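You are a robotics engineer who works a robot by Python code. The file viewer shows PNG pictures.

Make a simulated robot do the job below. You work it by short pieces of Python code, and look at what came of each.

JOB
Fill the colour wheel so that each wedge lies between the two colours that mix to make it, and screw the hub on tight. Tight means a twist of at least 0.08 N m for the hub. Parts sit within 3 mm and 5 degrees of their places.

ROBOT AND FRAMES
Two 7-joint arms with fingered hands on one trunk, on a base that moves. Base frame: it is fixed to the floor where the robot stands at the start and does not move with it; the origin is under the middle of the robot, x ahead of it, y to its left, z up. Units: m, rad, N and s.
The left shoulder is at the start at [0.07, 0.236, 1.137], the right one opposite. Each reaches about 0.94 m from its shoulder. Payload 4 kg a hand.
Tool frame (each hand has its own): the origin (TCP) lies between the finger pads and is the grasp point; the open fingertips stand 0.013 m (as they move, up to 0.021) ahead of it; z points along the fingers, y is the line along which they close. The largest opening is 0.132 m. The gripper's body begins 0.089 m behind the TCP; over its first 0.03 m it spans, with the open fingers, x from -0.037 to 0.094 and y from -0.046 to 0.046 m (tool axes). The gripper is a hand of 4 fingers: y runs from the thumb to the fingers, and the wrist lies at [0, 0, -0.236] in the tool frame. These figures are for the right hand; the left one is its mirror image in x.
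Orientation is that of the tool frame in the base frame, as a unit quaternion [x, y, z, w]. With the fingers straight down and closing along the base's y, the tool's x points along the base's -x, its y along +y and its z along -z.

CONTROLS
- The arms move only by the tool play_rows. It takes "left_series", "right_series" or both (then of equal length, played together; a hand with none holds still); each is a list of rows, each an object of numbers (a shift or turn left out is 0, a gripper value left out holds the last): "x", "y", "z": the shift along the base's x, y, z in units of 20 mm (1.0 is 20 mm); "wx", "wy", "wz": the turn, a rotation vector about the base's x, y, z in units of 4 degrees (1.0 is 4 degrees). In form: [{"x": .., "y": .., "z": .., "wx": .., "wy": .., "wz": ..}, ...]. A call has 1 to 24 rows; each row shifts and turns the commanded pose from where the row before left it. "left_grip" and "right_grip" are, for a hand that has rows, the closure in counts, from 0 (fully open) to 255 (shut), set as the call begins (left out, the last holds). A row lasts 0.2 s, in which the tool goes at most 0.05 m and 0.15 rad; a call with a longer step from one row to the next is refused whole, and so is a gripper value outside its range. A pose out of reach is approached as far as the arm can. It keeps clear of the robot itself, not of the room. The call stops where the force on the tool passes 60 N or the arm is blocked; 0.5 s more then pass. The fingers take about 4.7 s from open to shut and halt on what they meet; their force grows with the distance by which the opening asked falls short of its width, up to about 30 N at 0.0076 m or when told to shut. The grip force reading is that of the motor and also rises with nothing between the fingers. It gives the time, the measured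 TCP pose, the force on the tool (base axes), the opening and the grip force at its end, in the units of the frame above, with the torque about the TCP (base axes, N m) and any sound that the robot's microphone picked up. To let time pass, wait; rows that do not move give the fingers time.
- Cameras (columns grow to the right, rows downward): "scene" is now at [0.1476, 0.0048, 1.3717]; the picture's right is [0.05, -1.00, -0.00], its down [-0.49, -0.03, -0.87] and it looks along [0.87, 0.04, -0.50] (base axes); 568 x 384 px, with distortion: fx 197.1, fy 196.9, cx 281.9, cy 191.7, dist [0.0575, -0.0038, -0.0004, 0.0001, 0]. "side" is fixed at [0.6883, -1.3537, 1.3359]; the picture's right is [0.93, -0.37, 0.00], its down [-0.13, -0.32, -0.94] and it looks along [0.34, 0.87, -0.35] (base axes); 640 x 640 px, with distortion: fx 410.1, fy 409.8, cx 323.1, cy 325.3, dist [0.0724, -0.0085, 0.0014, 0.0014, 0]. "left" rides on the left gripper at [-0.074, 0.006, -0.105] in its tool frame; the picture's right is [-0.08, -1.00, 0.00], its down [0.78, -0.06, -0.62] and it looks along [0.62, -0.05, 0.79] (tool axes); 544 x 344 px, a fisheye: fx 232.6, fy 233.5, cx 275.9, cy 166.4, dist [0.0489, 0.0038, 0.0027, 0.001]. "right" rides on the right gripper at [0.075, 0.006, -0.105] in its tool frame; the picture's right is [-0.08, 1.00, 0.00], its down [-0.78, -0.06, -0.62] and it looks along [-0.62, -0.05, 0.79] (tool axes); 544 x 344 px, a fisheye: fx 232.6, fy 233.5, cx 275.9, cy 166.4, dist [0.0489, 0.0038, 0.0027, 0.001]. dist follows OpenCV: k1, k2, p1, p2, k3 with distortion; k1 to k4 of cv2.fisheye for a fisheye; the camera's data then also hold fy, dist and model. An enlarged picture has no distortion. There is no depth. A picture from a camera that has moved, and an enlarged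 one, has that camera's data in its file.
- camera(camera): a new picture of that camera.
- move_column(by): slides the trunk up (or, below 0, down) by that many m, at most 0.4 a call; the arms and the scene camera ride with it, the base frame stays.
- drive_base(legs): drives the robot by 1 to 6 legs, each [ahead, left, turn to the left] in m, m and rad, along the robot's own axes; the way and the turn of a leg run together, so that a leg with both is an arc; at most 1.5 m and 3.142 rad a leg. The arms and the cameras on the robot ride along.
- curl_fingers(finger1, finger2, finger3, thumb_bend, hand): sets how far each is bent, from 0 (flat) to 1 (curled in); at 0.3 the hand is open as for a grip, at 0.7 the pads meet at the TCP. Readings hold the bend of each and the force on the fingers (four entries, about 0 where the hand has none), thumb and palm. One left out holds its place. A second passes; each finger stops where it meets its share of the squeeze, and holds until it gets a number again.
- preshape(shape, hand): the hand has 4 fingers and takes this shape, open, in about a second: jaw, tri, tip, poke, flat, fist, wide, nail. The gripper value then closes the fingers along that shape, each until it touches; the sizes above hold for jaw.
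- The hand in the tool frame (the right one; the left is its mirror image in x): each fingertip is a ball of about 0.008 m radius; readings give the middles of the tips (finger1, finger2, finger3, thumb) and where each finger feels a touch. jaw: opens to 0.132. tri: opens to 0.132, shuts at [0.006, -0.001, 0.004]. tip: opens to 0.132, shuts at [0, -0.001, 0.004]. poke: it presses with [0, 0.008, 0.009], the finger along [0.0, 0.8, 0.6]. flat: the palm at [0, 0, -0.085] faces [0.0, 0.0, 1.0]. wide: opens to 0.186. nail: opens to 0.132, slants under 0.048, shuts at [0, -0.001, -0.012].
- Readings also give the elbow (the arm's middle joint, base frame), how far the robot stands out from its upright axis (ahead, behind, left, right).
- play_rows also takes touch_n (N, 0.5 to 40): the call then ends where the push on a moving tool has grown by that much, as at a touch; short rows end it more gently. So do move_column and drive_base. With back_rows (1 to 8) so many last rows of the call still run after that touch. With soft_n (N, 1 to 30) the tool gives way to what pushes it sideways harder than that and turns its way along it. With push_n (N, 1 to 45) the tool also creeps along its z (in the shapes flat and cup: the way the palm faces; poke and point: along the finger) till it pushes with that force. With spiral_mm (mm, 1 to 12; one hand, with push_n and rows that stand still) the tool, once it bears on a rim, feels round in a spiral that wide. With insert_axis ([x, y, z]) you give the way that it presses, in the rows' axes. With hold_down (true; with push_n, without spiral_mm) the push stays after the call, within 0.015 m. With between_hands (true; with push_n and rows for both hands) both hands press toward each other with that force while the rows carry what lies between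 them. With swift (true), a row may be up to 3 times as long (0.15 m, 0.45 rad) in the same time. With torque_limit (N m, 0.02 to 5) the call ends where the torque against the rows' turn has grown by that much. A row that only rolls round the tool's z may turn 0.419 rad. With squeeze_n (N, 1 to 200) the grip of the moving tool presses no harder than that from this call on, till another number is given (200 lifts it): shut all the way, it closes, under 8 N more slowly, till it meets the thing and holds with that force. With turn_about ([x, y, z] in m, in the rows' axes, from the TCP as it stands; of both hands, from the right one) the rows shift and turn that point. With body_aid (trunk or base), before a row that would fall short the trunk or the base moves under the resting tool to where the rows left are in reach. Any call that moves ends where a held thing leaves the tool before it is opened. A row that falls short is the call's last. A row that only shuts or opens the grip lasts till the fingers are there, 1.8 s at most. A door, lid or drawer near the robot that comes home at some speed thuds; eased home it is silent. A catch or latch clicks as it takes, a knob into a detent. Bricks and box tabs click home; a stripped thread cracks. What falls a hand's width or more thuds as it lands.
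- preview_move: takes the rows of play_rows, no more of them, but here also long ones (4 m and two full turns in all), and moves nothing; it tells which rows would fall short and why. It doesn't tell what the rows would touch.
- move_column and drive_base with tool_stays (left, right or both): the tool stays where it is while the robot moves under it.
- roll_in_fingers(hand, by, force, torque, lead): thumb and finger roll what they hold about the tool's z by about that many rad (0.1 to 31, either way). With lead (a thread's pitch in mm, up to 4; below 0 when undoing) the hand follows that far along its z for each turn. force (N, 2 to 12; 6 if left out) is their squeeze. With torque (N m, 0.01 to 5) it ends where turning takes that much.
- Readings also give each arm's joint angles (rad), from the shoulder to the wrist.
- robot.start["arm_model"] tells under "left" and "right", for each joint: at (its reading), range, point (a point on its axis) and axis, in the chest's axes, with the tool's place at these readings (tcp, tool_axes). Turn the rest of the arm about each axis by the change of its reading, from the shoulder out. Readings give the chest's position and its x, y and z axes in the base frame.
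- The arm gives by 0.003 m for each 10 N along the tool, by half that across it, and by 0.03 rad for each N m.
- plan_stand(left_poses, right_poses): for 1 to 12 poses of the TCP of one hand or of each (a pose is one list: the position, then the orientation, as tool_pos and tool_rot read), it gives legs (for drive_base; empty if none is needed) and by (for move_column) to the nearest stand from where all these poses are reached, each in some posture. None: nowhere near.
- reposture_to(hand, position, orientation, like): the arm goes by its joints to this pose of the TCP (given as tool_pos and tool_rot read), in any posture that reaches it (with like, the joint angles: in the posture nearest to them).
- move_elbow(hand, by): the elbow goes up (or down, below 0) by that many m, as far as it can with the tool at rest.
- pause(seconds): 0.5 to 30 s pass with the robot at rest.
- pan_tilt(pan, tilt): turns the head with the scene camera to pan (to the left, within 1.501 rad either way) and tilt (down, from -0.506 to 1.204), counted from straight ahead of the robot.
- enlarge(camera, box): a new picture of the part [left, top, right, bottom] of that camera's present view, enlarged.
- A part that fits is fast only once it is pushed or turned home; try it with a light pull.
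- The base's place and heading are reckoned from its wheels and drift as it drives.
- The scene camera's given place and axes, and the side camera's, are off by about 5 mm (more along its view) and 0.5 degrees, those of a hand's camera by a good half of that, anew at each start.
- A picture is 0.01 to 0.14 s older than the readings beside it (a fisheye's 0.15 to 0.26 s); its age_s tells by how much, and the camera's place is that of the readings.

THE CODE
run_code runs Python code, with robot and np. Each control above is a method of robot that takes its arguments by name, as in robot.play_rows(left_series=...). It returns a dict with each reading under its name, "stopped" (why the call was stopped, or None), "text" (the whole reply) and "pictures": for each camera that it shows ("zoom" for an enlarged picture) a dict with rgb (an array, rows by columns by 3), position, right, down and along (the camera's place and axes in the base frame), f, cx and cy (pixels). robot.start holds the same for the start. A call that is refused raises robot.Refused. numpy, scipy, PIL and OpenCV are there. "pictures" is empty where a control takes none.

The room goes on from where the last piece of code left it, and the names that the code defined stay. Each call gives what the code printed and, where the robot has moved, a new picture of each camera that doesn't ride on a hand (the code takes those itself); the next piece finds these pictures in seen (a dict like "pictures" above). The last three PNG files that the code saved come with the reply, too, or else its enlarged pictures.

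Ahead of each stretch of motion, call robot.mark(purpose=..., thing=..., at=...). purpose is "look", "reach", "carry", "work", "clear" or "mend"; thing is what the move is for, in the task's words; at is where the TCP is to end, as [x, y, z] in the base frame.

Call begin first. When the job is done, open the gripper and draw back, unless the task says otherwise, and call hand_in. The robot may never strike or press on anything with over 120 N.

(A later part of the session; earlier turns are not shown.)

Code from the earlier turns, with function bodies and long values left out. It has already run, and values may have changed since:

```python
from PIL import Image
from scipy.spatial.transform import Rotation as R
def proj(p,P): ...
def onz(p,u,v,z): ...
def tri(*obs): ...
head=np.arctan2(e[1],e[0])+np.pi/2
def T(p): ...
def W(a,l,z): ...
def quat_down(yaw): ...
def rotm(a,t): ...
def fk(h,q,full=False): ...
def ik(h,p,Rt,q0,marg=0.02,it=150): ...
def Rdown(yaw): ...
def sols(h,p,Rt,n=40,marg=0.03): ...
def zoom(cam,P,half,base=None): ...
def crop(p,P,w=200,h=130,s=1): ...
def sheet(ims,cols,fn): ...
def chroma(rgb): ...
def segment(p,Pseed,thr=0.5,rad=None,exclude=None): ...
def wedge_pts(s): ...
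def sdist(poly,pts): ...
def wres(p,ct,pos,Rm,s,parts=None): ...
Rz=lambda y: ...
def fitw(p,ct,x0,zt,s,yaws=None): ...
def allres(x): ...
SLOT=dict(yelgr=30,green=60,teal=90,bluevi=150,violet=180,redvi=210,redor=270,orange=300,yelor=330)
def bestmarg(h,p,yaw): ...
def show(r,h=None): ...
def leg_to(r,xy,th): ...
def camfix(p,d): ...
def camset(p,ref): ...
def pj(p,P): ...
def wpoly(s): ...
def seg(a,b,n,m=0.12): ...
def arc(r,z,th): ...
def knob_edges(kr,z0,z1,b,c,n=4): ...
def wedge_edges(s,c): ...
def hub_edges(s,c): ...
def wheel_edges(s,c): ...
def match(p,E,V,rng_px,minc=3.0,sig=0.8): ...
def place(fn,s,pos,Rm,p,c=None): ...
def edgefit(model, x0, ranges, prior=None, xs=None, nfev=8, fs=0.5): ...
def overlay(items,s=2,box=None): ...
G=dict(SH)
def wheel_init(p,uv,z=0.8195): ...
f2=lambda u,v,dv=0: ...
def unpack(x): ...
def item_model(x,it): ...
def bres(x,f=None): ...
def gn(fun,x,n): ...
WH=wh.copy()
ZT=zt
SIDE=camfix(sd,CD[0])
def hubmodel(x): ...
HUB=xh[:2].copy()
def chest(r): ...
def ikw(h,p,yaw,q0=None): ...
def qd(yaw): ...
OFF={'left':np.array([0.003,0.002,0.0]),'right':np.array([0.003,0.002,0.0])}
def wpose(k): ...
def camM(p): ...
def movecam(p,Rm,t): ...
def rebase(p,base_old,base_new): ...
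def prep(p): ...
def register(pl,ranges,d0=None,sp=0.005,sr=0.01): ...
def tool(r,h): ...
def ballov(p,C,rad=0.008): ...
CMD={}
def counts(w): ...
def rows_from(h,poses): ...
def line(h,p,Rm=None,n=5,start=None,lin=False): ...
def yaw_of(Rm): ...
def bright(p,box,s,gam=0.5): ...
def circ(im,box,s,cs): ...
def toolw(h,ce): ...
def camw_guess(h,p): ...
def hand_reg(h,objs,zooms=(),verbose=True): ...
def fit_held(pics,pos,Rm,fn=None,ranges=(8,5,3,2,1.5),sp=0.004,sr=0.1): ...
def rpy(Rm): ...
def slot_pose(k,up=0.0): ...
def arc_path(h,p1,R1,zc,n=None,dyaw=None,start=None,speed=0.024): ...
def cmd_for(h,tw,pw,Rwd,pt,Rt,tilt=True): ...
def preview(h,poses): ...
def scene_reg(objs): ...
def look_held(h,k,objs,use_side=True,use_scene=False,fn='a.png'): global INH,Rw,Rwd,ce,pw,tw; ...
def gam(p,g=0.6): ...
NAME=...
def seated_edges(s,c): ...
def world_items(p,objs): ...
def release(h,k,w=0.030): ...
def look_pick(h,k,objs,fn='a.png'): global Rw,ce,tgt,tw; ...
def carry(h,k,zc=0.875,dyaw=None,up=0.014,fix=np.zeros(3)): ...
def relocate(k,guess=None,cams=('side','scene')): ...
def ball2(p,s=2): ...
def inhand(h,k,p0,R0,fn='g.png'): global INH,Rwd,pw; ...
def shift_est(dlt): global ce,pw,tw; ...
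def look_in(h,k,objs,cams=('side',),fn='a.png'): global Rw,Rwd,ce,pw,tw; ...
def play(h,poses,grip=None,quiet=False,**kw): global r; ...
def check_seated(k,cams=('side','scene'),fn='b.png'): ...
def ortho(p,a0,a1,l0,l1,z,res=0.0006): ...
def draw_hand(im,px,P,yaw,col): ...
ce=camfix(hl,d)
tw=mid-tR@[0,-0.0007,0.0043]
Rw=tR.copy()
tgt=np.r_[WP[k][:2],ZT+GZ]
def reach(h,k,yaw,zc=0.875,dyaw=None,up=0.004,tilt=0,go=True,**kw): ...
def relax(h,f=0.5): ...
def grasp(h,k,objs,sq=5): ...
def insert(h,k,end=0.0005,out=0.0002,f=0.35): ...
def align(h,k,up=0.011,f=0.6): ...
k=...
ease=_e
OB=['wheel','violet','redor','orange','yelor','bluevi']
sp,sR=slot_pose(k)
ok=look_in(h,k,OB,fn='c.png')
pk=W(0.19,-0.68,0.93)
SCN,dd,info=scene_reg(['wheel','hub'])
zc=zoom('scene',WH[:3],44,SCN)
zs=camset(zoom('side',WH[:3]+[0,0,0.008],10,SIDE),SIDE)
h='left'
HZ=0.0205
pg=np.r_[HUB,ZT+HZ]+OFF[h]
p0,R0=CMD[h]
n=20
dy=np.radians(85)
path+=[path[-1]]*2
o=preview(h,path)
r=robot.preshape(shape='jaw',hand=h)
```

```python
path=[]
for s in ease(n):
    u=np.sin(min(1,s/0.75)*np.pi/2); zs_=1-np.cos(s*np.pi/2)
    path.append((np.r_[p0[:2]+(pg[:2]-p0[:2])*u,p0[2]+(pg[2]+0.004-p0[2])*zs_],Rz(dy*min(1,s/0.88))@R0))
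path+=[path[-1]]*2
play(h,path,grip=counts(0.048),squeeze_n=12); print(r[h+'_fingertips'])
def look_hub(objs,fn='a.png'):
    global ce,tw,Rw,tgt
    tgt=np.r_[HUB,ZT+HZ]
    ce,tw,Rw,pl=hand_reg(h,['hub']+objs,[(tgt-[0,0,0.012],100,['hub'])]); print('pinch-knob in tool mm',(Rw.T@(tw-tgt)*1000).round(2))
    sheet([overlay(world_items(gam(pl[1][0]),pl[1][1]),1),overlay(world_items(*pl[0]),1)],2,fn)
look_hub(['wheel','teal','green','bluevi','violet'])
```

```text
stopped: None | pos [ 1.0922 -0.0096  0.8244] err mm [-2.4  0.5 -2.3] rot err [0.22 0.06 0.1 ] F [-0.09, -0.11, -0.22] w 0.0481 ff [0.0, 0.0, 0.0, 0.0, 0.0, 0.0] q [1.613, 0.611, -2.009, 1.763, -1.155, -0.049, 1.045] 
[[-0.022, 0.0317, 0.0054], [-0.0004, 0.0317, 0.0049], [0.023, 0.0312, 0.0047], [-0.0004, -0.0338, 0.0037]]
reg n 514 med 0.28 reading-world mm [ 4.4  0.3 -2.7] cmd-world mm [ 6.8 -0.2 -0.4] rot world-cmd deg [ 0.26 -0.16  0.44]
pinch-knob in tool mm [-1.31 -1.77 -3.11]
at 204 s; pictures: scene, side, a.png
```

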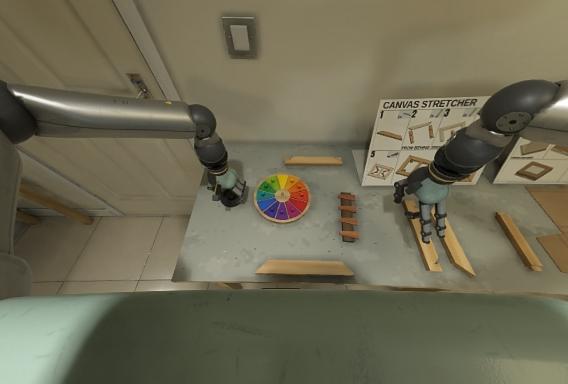

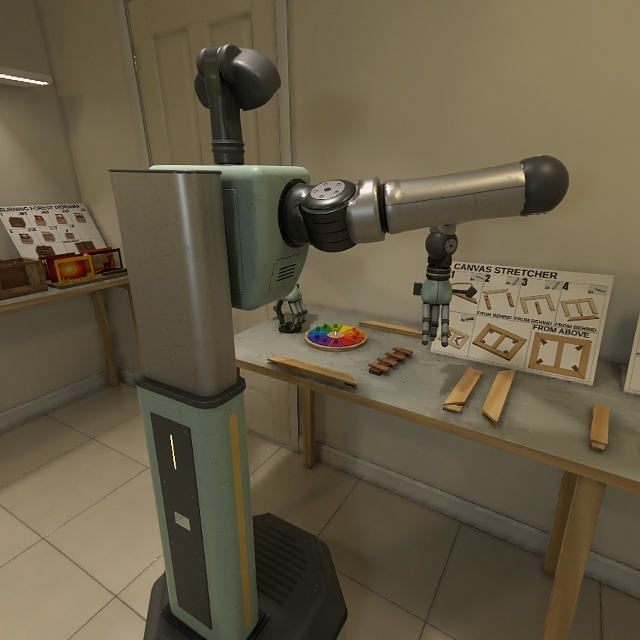

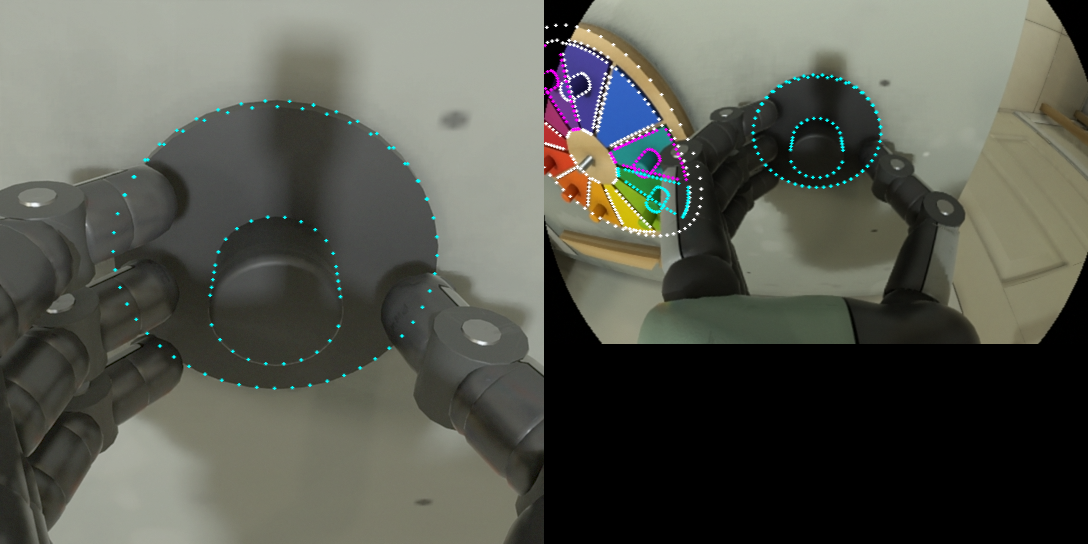

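```python
p1=CMD[h][0]+(tgt-tw)+relax(h,0.5)
play(h,line(h,p1,n=3)+line(h,p1,n=1)*2,grip=counts(0.040),quiet=True)
look_hub(['wheel','teal','green','bluevi','violet']); e=Rw.T@(tw-tgt)
def fit_hub(pics,pos,Rm,ranges=(10,6,4,2.5,1.5)):
    for p in pics: prep(p)
    mk=lambda x:(pos+x[:3],R.from_rotvec(np.r_[x[3:],0]).as_matrix()@Rm)
    x,info=edgefit(lambda x:[(p,*place(hub_edges,G,*mk(x),p)) for p in pics],np.zeros(5),ranges,prior=lambda x:x/np.r_[[0.004]*3,[0.1]*2]*0.5,xs=np.r_[[1e-3]*3,[2e-2]*2])
    return (*mk(x),info)
if abs(e[0])<0.0009 and abs(e[1])<0.0016:
    play(h,[CMD[h]],grip=255,squeeze_n=10); print(r.get(h+'_touch'),r[h+'_bend'],r[h+'_fingertips'])
    zh=camset(zoom(h,tgt-[0,0,0.012],100,ce),ce); zs=camset(zoom('side',tgt,24,SIDE),SIDE)
    pw,Rwd,info=fit_hub([zh,zs],np.r_[HUB,ZT],np.eye(3)); INH=(Rw.T@(pw-tw),Rw.T@Rwd); print(INH[0]*1000,np.degrees(Rwd[:2,2]),info['n'],info['med'])
    sheet([overlay([(gam(p),*place(hub_edges,G,pw,Rwd,p))],1) for p in (zs,zh)],2,'a.png')
```

```text
reg n 524 med 0.29 reading-world mm [ 6.  -0.9 -1.9] cmd-world mm [ 8.3 -0.1 -1.5] rot world-cmd deg [ 0.21 -0.19  0.43]
pinch-knob in tool mm [-1.97 -1.64 -0.62]
at 205 s; pictures: scene, side, a.png
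```

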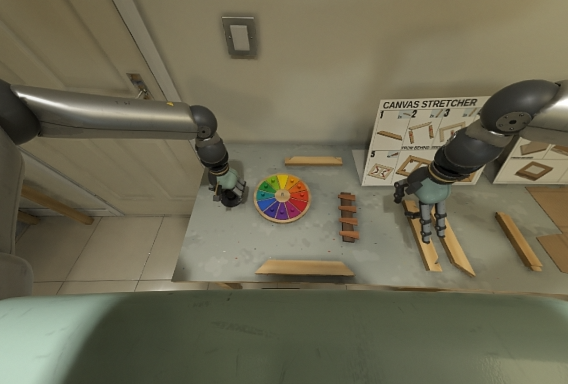

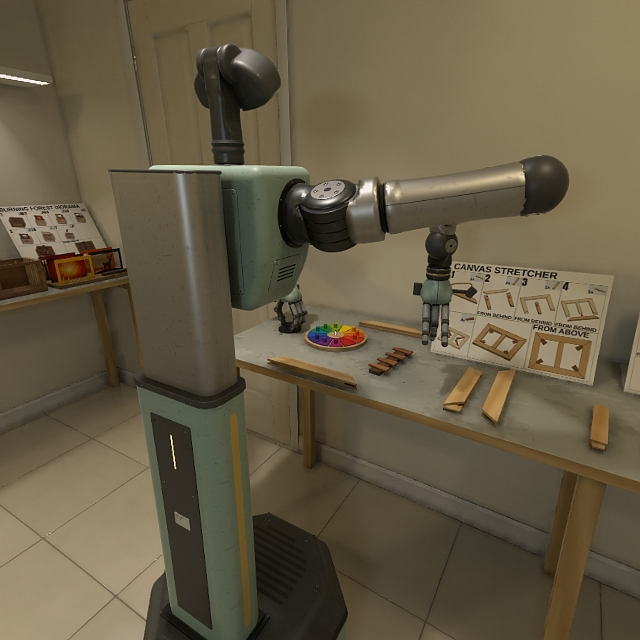

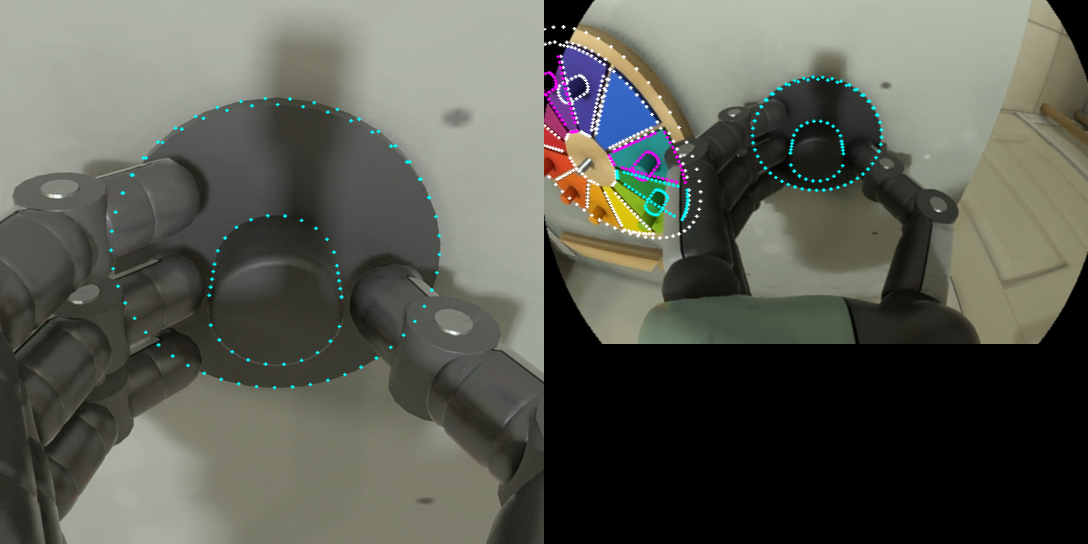

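```python
p1=CMD[h][0]+0.65*(tgt-tw)
play(h,line(h,p1,n=2)+line(h,p1,n=1)*2)
look_hub(['wheel','teal','green','bluevi','violet']); e=Rw.T@(tw-tgt)
if abs(e[0])<0.0012 and abs(e[1])<0.0018:
    play(h,[CMD[h]],grip=255,squeeze_n=10); print(r.get(h+'_touch'),r[h+'_bend'],r[h+'_fingertips'])
    zh=camset(zoom(h,tgt-[0,0,0.012],100,ce),ce); zs=camset(zoom('side',tgt,24,SIDE),SIDE)
    pw,Rwd,info=fit_hub([zh,zs],np.r_[HUB,ZT],np.eye(3)); INH=(Rw.T@(pw-tw),Rw.T@Rwd); print(INH[0]*1000,np.degrees(Rwd[:2,2]),info['n'],info['med'])
    sheet([overlay([(gam(p),*place(hub_edges,G,pw,Rwd,p))],1) for p in (zs,zh)],2,'a.png')
```

```text
stopped: None | pos [ 1.0951 -0.01    0.8231] err mm [-2.2  0.7  0.4] rot err [0.22 0.06 0.1 ] F [0.14, -0.15, -0.19] w 0.0393 ff [0.1, 0.1, 0.0, 0.0, 0.0, 0.1] q [1.606, 0.6, -2.009, 1.749, -1.152, -0.049, 1.04] 
reg n 520 med 0.28 reading-world mm [ 5.8 -0.1 -1.1] cmd-world mm [ 8.  -0.7 -1.5] rot world-cmd deg [ 0.25 -0.16  0.45]
pinch-knob in tool mm [-0.1  -0.94 -0.21]
stopped: None | pos [ 1.095  -0.01    0.8232] err mm [-2.3  0.7  0.5] rot err [ 0.14 -0.08  0.1 ] F [-0.15, -0.03, 0.27] w 0.0182 ff [0.7, 5.7, 0.5, 0.0, 6.9, 0.1] q [1.606, 0.6, -2.009, 1.749, -1.152, -0.049, 1.04] 
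[[-0.0149, 0.004, 0.0041], [0.0009, 0.0185, 0.0049], [0.0158, 0.0042, 0.0035], [-0.0006, -0.0135, 0.0035]] [0.72, 0.6, 0.72, 0.62] [[-0.0227, 0.0054, 0.0039], [-0.0005, 0.0239, 0.0043], [0.0229, 0.0042, 0.0039], [0.0005, -0.0206, 0.0027]]
[ 0.1638  2.4912 20.0848] [ 0.2825 -1.7239] 125 0.387639579144012
at 208 s; pictures: scene, side, a.png
```

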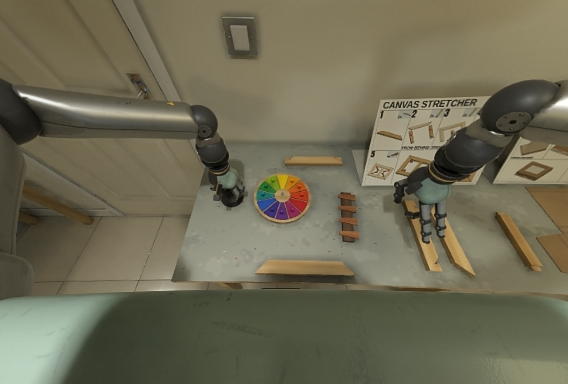

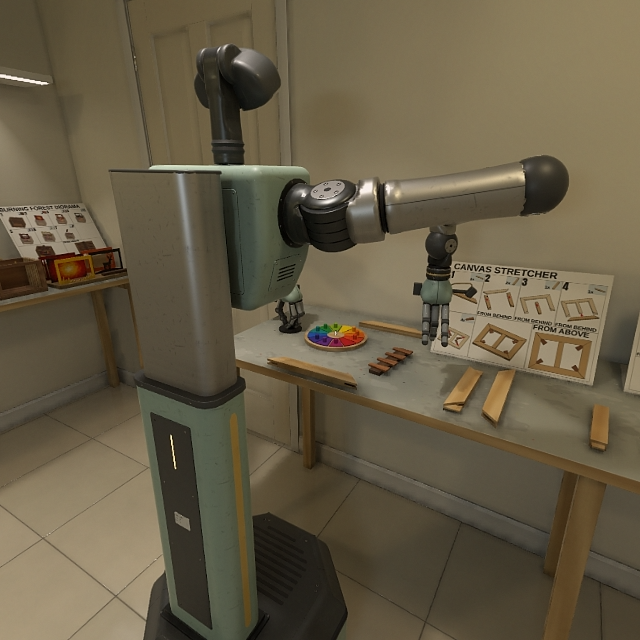

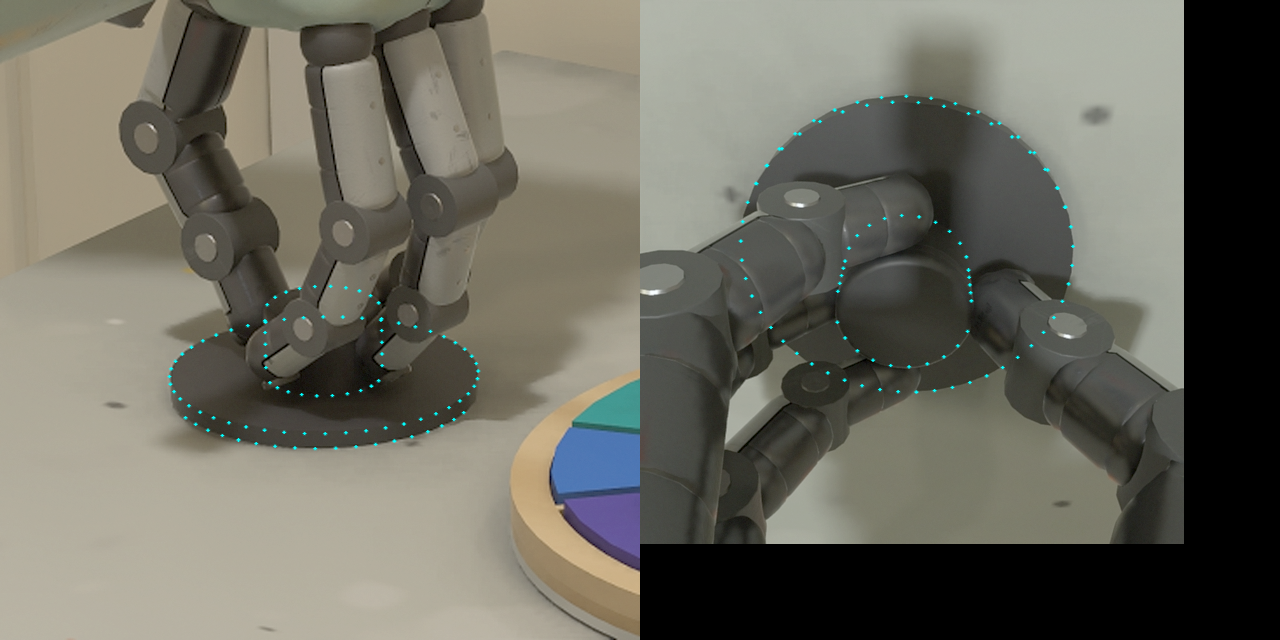

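```python
ALLW=list(SLOT)
def hub_cmd(up,dyaw=0.0):
    zax=Rwd[:,2]; lv=R.from_rotvec(np.cross(zax,[0,0,1])).as_matrix()
    return cmd_for(h,tw,pw,Rwd,WH[:3]+[0,0,up],Rz(dyaw)@lv@Rwd)
def look_hubheld(fn='a.png',scene=True,guess=None):
    global ce,tw,Rw,pw,Rwd,INH,SCN
    ce,tw,Rw,pl=hand_reg(h,['wheel']+ALLW,[(WH[:3],135,['wheel']+ALLW)])
    pw,Rwd=(tw+Rw@INH[0],Rw@INH[1]) if guess is None else guess; c=pw+[0,0,0.008]
    SCN,dd,info=scene_reg(['wheel'])
    zh=camset(zoom(h,c,100,ce),ce); zs=camset(zoom('side',c,22,SIDE),SIDE); zc=camset(zoom('scene',c,26,SCN),SCN)
    p1,R1,i1=fit_hub([zh],pw,Rwd); print(' hand only',((p1-WH[:3])*1000).round(2),np.degrees(R1[:2,2]).round(2),i1['n'],round(i1['med'],2))
    pw,Rwd,info=fit_hub([zh,zs]+([zc] if scene else []),p1,R1); INH=(Rw.T@(pw-tw),Rw.T@Rwd)
    print(' hub rel. boss mm',((pw-WH[:3])*1000).round(2),'tilt',np.degrees(Rwd[:2,2]).round(2),info['n'],round(info['med'],2),'in tool',(INH[0]*1000).round(2))
    o=Image.new('RGB',(1184,927))
    for p,xy in [(zs,(0,0)),(zh,(640,0)),(zc,(616,544))]: o.paste(overlay([(gam(p,0.75),*place(hub_edges,G,pw,Rwd,p))]+world_items(p,['wheel']),1),xy)
    o.save(fn)
pc,Rc=hub_cmd(0.021,np.radians(75)); pc=pc+relax(h,0.7)
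path=arc_path(h,pc,Rc,0.875,n=17,dyaw=np.radians(75)); path+=[path[-1]]*2
print(max(np.linalg.norm([a['wx'],a['wy'],a['wz']]) for a in rows_from(h,path))*np.radians(4)); o=preview(h,path)
assert 'every row is in reach' in o['text']
robot.mark(purpose='carry',thing='hub',at=(pc-[0,0,0.006]).round(4).tolist())
play(h,path); look_hubheld()
```

```text
0.11225851987145859
preview: every row is in reach
left fingertips at the last pose, as now bent (base frame): [[1.219, -0.183, 0.857], [1.23, -0.155, 0.856], [1.204, -0.139, 0.856], [1.187, -0.168, 0.856]]
stopped: None | pos [ 1.2089 -0.1628  0.8608] err mm [-0.2  0.1  0.4] rot err [ 0.05 -0.17  0.02] F [-0.37, 0.25, -1.24] w 0.0165 ff [0.6, 5.9, 0.9, 0.0, 6.7, 0.0] q [1.599, 0.168, -1.862, 1.585, -1.26, 0.0, 2.632] 
reg n 1226 med 0.30 reading-world mm [ 5.6  0.4 -0.4] cmd-world mm [ 5.8  0.3 -0.8] rot world-cmd deg [0.34 0.12 0.3 ]
 hand only [ 0.19  0.   20.33] [-1.06  0.54] 76 0.31
 hub rel. boss mm [ 0.2  -0.11 20.7 ] tilt [-0.84  0.96] 206 0.41 in tool [ 0.    2.74 19.87]
at 212 s; pictures: scene, side, a.png
```

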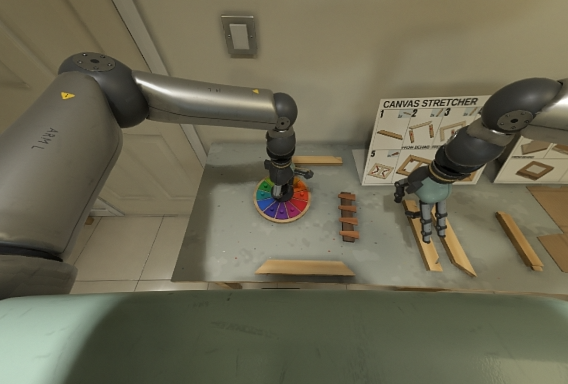

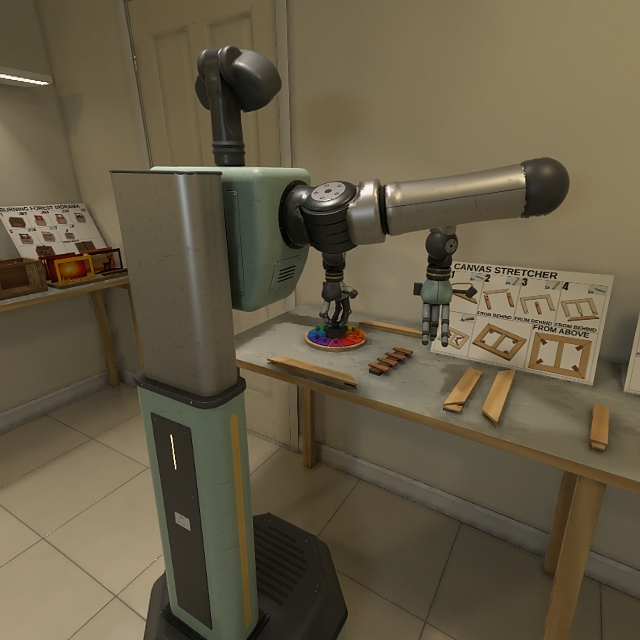

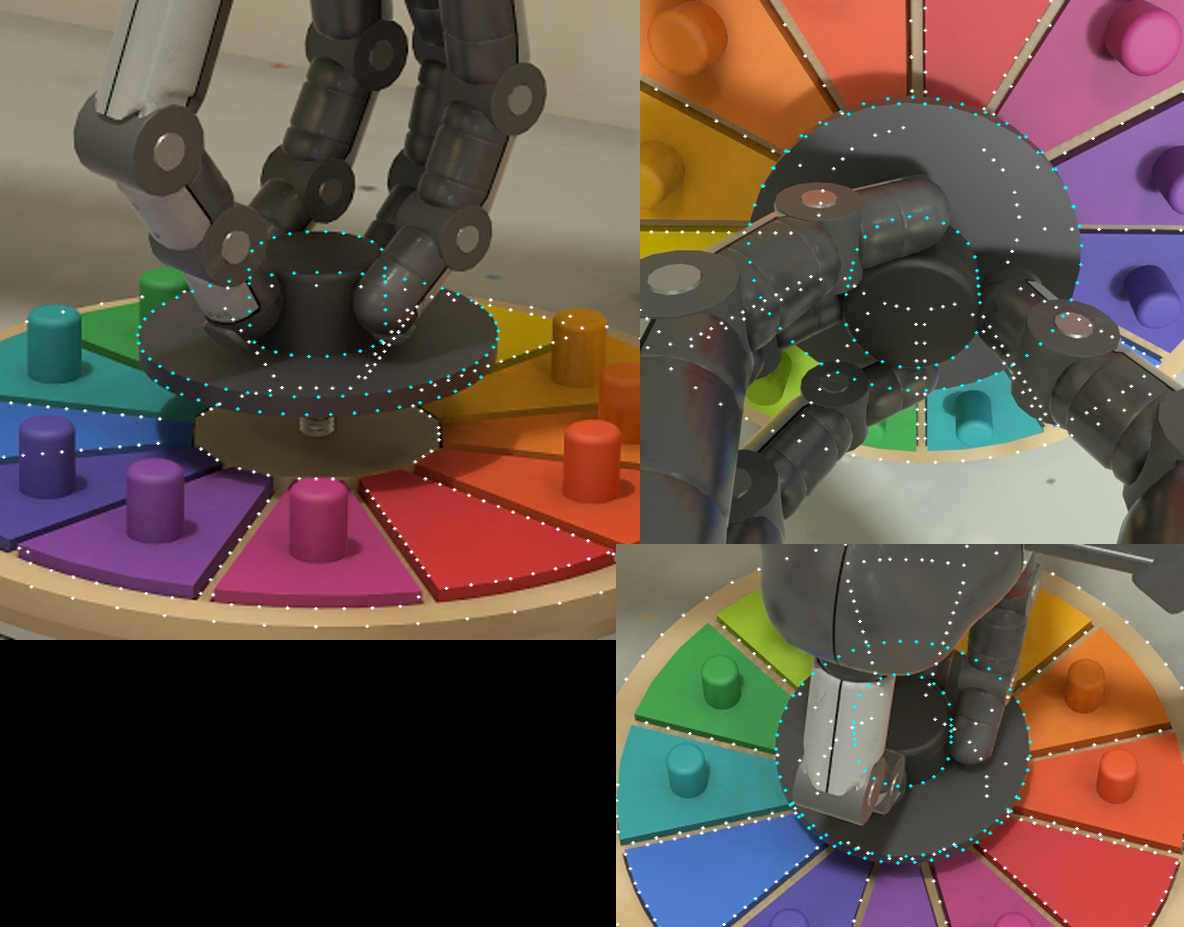

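```python
pc,Rc=hub_cmd(0.0175)
path=line(h,pc,Rc,3,lin=True); path+=line(h,pc-[0,0,0.0175],Rc,13,start=path[-1],lin=True)
play(h,path,touch_n=3.5); print(r['text'][:600]); look_hubheld()
```

```text
stopped: stopped in row 16 (left hand): the force on the tool changed by as much as was asked; the commanded pose now lies on the row's line, as far along as the tool got | pos [ 1.207  -0.1623  0.8434] err mm [-2.2  0.8  3.7] rot err [ 0.02 -0.13  0.2 ] F [0.0, -2.1, 0.5] w 0.0159 ff [0.6, 6.6, 0.9, 0.1, 6.7, 0.0] q [1.573, 0.143, -1.88, 1.548, -1.255, -0.016, 2.621] 
clock: 215.7
left_tool_pos: [1.207, -0.1623, 0.8434]
left_tool_rot: [0.593, 0.805, 0.011, 0.003]
left_wrist_force: [0.0, -2.1, 0.5]
left_ft_torque: [0.0, 0.0, -0.02]
left_grip_width: 0.0159
left_finger_force: 9.3
left_shape: jaw
left_bend: [0.72, 0.6, 0.73, 0.63]
left_finger forces: [0.6, 6.6, 0.9, 0.1, 6.7, 0.0]
left_fingertips: [[-0.0224, 0.0027, 0.0042], [-0.0003, 0.0235, 0.0057], [0.0232, 0.0018, 0.003], [0.0, -0.0206, 0.0029]]
left_touch: [[-0.0162, 0.0046, 0.0035], [0.001, 0.0189, 0.0054], [0.0163, 0.0025, 0.0031], [0.0005, -0.0121, 0.0025]]
left_joint angles: [1.573, 0.143, -1.88, 1.548
reg n 1233 med 0.30 reading-world mm [ 3.9  1.1 -1.8] cmd-world mm [ 6.   0.3 -1.8] rot world-cmd deg [ 0.17 -0.04  0.25]
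 hand only [-0.09  0.02  4.66] [-0.31 -0.23] 73 0.31
 hub rel. boss mm [-0.05 -0.17  4.9 ] tilt [0.   0.15] 191 0.33 in tool [-0.13  2.85 19.62]
at 216 s; pictures: scene, side, a.png
```

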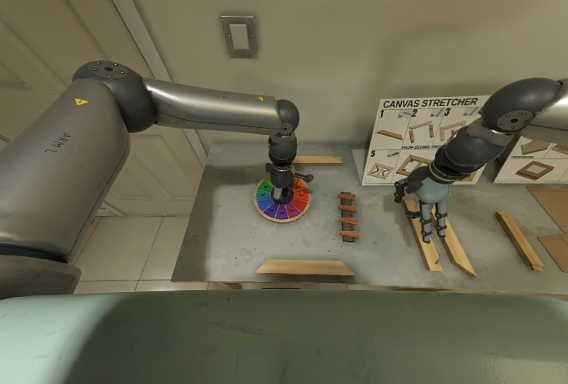

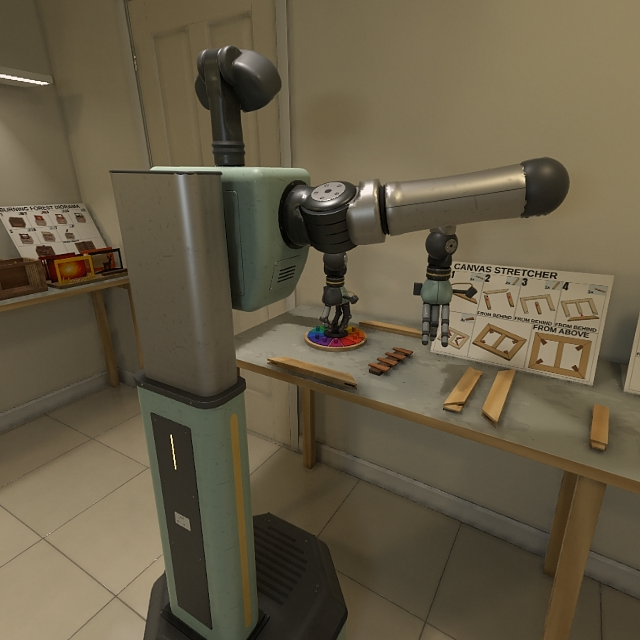

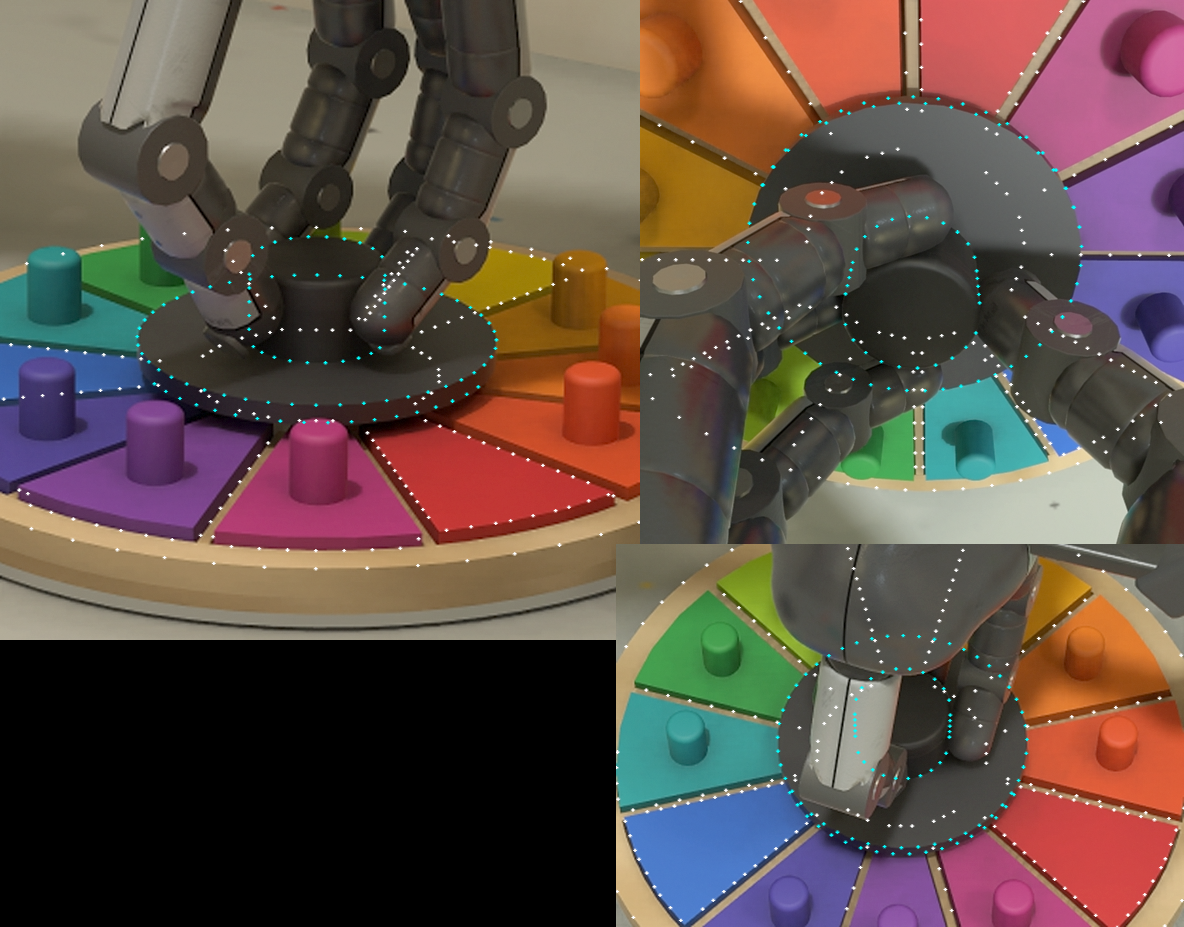

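```python
def turn(total,step,push=3,tl=0.12,about=True,**kw):
    global r
    n=int(np.ceil(abs(total)/step)); a=total/n
    piv=np.r_[WH[:2]-tw[:2],0.0]
    args=dict(left_series=[dict(wz=float(a/np.radians(4)))]*n)
    if push: args['push_n']=push
    if tl: args['torque_limit']=tl
    if about: args['turn_about']=piv.tolist()
    q0=r['left_joint angles'][6]; r=robot.play_rows(**args,**kw); CMD['left']=tool(r,'left')
    print('stopped:',r['stopped'],'| j7',q0,'->',r['left_joint angles'][6],'pos',r['left_tool_pos'],'F',r['left_wrist_force'],'T',r['left_ft_torque'],'ff',r['left_finger forces'],'clock',r['clock'])
    print({k:v for k,v in r.items() if k not in robot.start and k not in('left_touch',) and not k.startswith('right')})
robot.mark(purpose='work',thing='hub',at=(CMD[h][0]-[0,0,0.005]).round(4).tolist())
turn(-3.4,0.145); look_hubheld()
```

```text
stopped: None | j7 2.621 -> -0.576 pos [1.2122, -0.1616, 0.8431] F [-1.4, -2.9, 1.9] T [0.01, 0.02, 0.01] ff [0.2, 8.1, 1.8, 0.0, 7.0, 0.0] clock 221.0
{"left joints allow a turn about the tool's z of": [2.443, -3.84]}
reg n 1136 med 0.34 reading-world mm [ 2.1 -0.1 -1. ] cmd-world mm [ 2.1 -0.1 -1. ] rot world-cmd deg [-0.08  0.15  1.53]
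 hand only [ 0.17 -0.14  4.25] [0.51 0.03] 79 0.38
 hub rel. boss mm [ 0.14 -0.17  4.22] tilt [0.15 0.  ] 218 0.43 in tool [ 0.41  3.32 19.25]
at 221 s; pictures: scene, side, a.png
```

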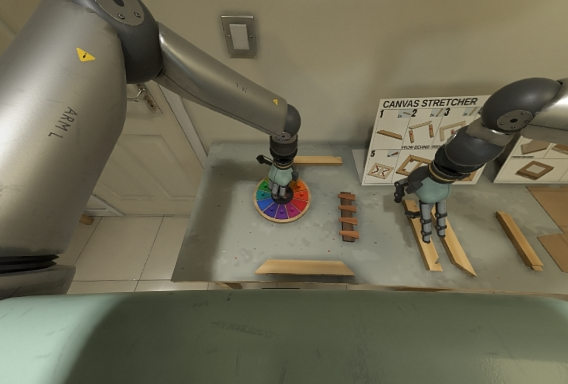

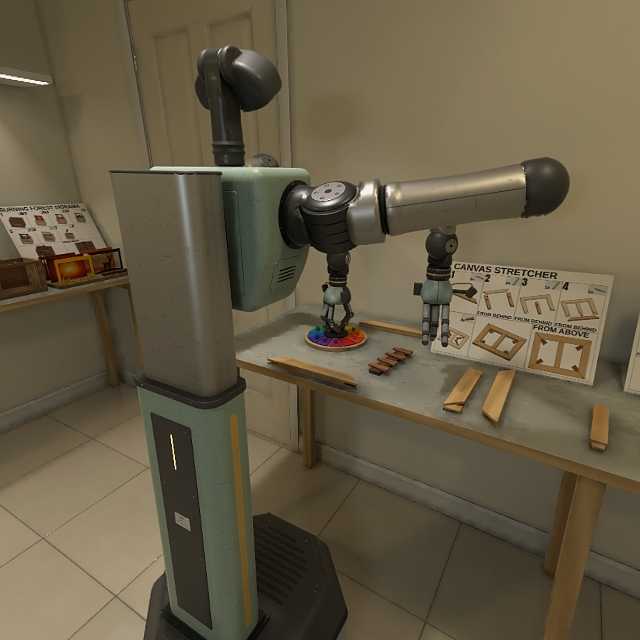

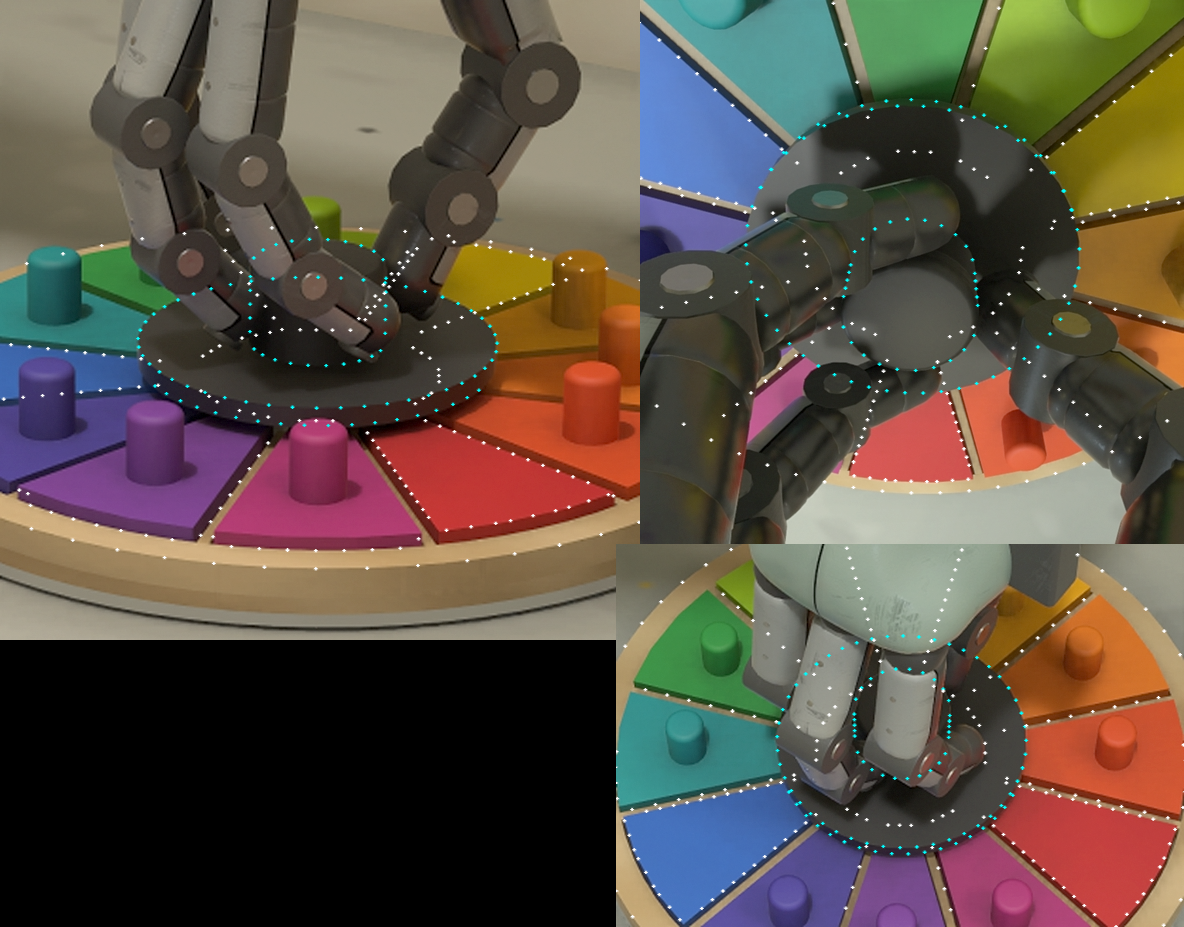

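```python
turn(-2.15,0.145); look_hubheld()
assert r['stopped'] is None
def regrip_open():
    global ce,tw,Rw
    play(h,[CMD[h]],grip=counts(0.046),quiet=True)
regrip_open()
# level the hand and centre it on the stud in the first rows of the way back
y0=yaw_of(CMD[h][1]); pc=CMD[h][0]+np.r_[WH[:2]-tw[:2],pw[2]+0.0203-tw[2]]
path=line(h,pc,Rdown(y0+0.25),2,lin=True)
rows=rows_from(h,path); rest=2.75-r['left_joint angles'][6]-0.25; n=int(np.ceil(rest/0.38)); print(rest,n,r['left_joint angles'])
rows+=[dict(wz=float(rest/n/np.radians(4)))]*n+[dict(wz=0.0)]*2
print(robot.preview_move(left_series=rows)['text'])
```

```text
stopped: None | j7 -0.576 -> -2.503 pos [1.2088, -0.1635, 0.8422] F [1.6, 1.6, 2.9] T [0.0, 0.0, 0.03] ff [0.4, 8.8, 1.1, 0.0, 6.1, 0.0] clock 224.4
{"left joints allow a turn about the tool's z of": [0.349, -5.934]}
reg n 727 med 0.51 reading-world mm [ 3.5  1.9 -1.2] cmd-world mm [ 3.5  1.9 -1.2] rot world-cmd deg [0.04 0.41 1.3 ]
 hand only [ 0.33 -0.05  3.56] [ 0.12 -0.6 ] 76 0.36
 hub rel. boss mm [ 0.24 -0.02  3.46] tilt [-0.02 -0.62] 206 0.39 in tool [ 0.15  3.03 19.31]
5.019 14 [2.011, -0.195, -2.553, 1.648, -0.504, 0.347, -2.519]
every row is in reach
left fingertips at the last pose, as now bent (base frame): [[1.241, -0.184, 0.838], [1.245, -0.161, 0.836], [1.24, -0.138, 0.837], [1.176, -0.162, 0.84]]
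at 226 s; pictures: scene, side, a.png
```

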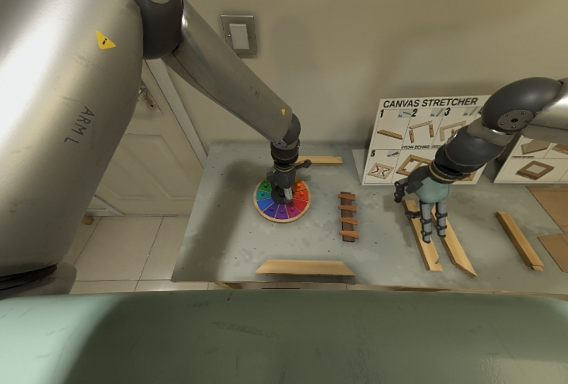

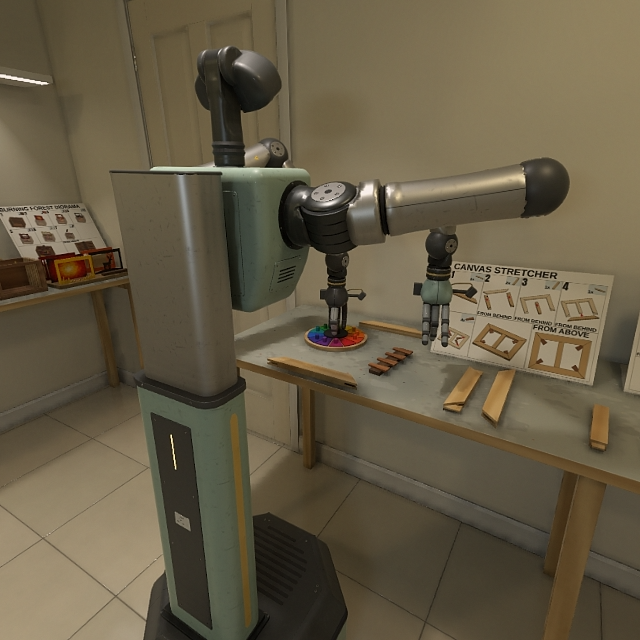

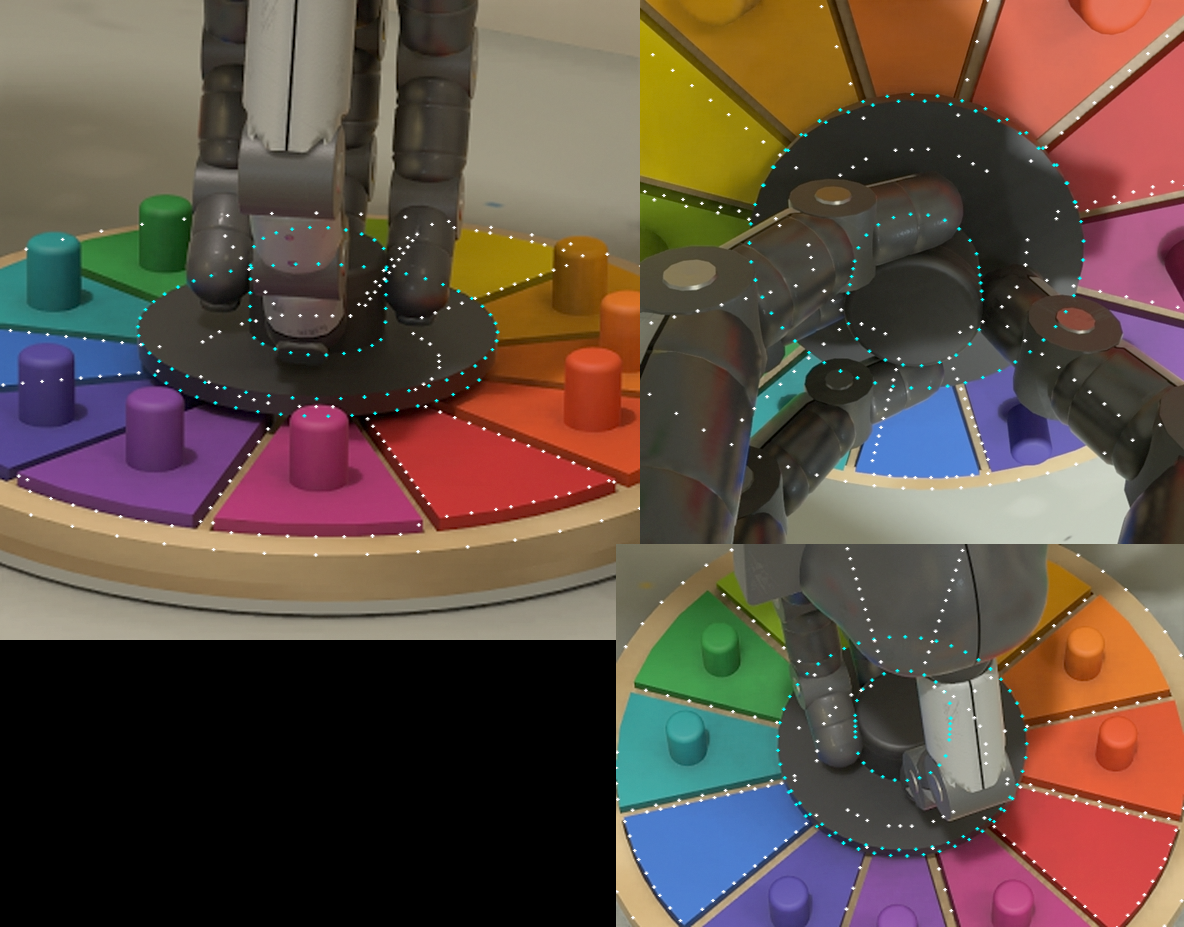

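```python
rest=5.2; n=14; rows=rows_from(h,path)+[dict(wz=float(rest/n/np.radians(4)))]*n+[dict(wz=0.0)]*2
print(robot.preview_move(left_series=rows)['text'])
r=robot.play_rows(left_series=rows); show(r,h); CMD[h]=(pc,Rdown(y0+0.25+rest))
look_hubheld(guess=(pw,np.eye(3))); print((tw-WH[:3])*1000,np.degrees(Rw[:2,2]))
```

```text
every row is in reach
left fingertips at the last pose, as now bent (base frame): [[1.244, -0.178, 0.838], [1.244, -0.154, 0.836], [1.235, -0.133, 0.837], [1.176, -0.168, 0.84]]
stopped: None clock 230.0 base [0.8027, -0.4633, 0.657] chest [0.8113, -0.4652, 1.2526]
  left pos [1.2101, -0.1615, 0.8409] rot [0.633, 0.774, -0.001, -0.001] F [0.4, 0.7, 0.3] w 0.0473 gf 0.0 q [1.592, 0.127, -1.915, 1.515, -1.232, 0.04, 2.505]
reg n 1238 med 0.27 reading-world mm [ 5.4 -0.  -2.4] cmd-world mm [5.1 1.2 0. ] rot world-cmd deg [0.13 0.29 0.11]
 hand only [-0.1   0.04  3.54] [-0.28 -0.37] 76 0.25
 hub rel. boss mm [ 0.01 -0.15  3.78] tilt [ 0.08 -0.06] 215 0.4 in tool [-1.23  1.48 18.76]
[-1.5902  0.7208 22.5549] [-0.2865  0.1316]
at 230 s; pictures: scene, side, a.png
```

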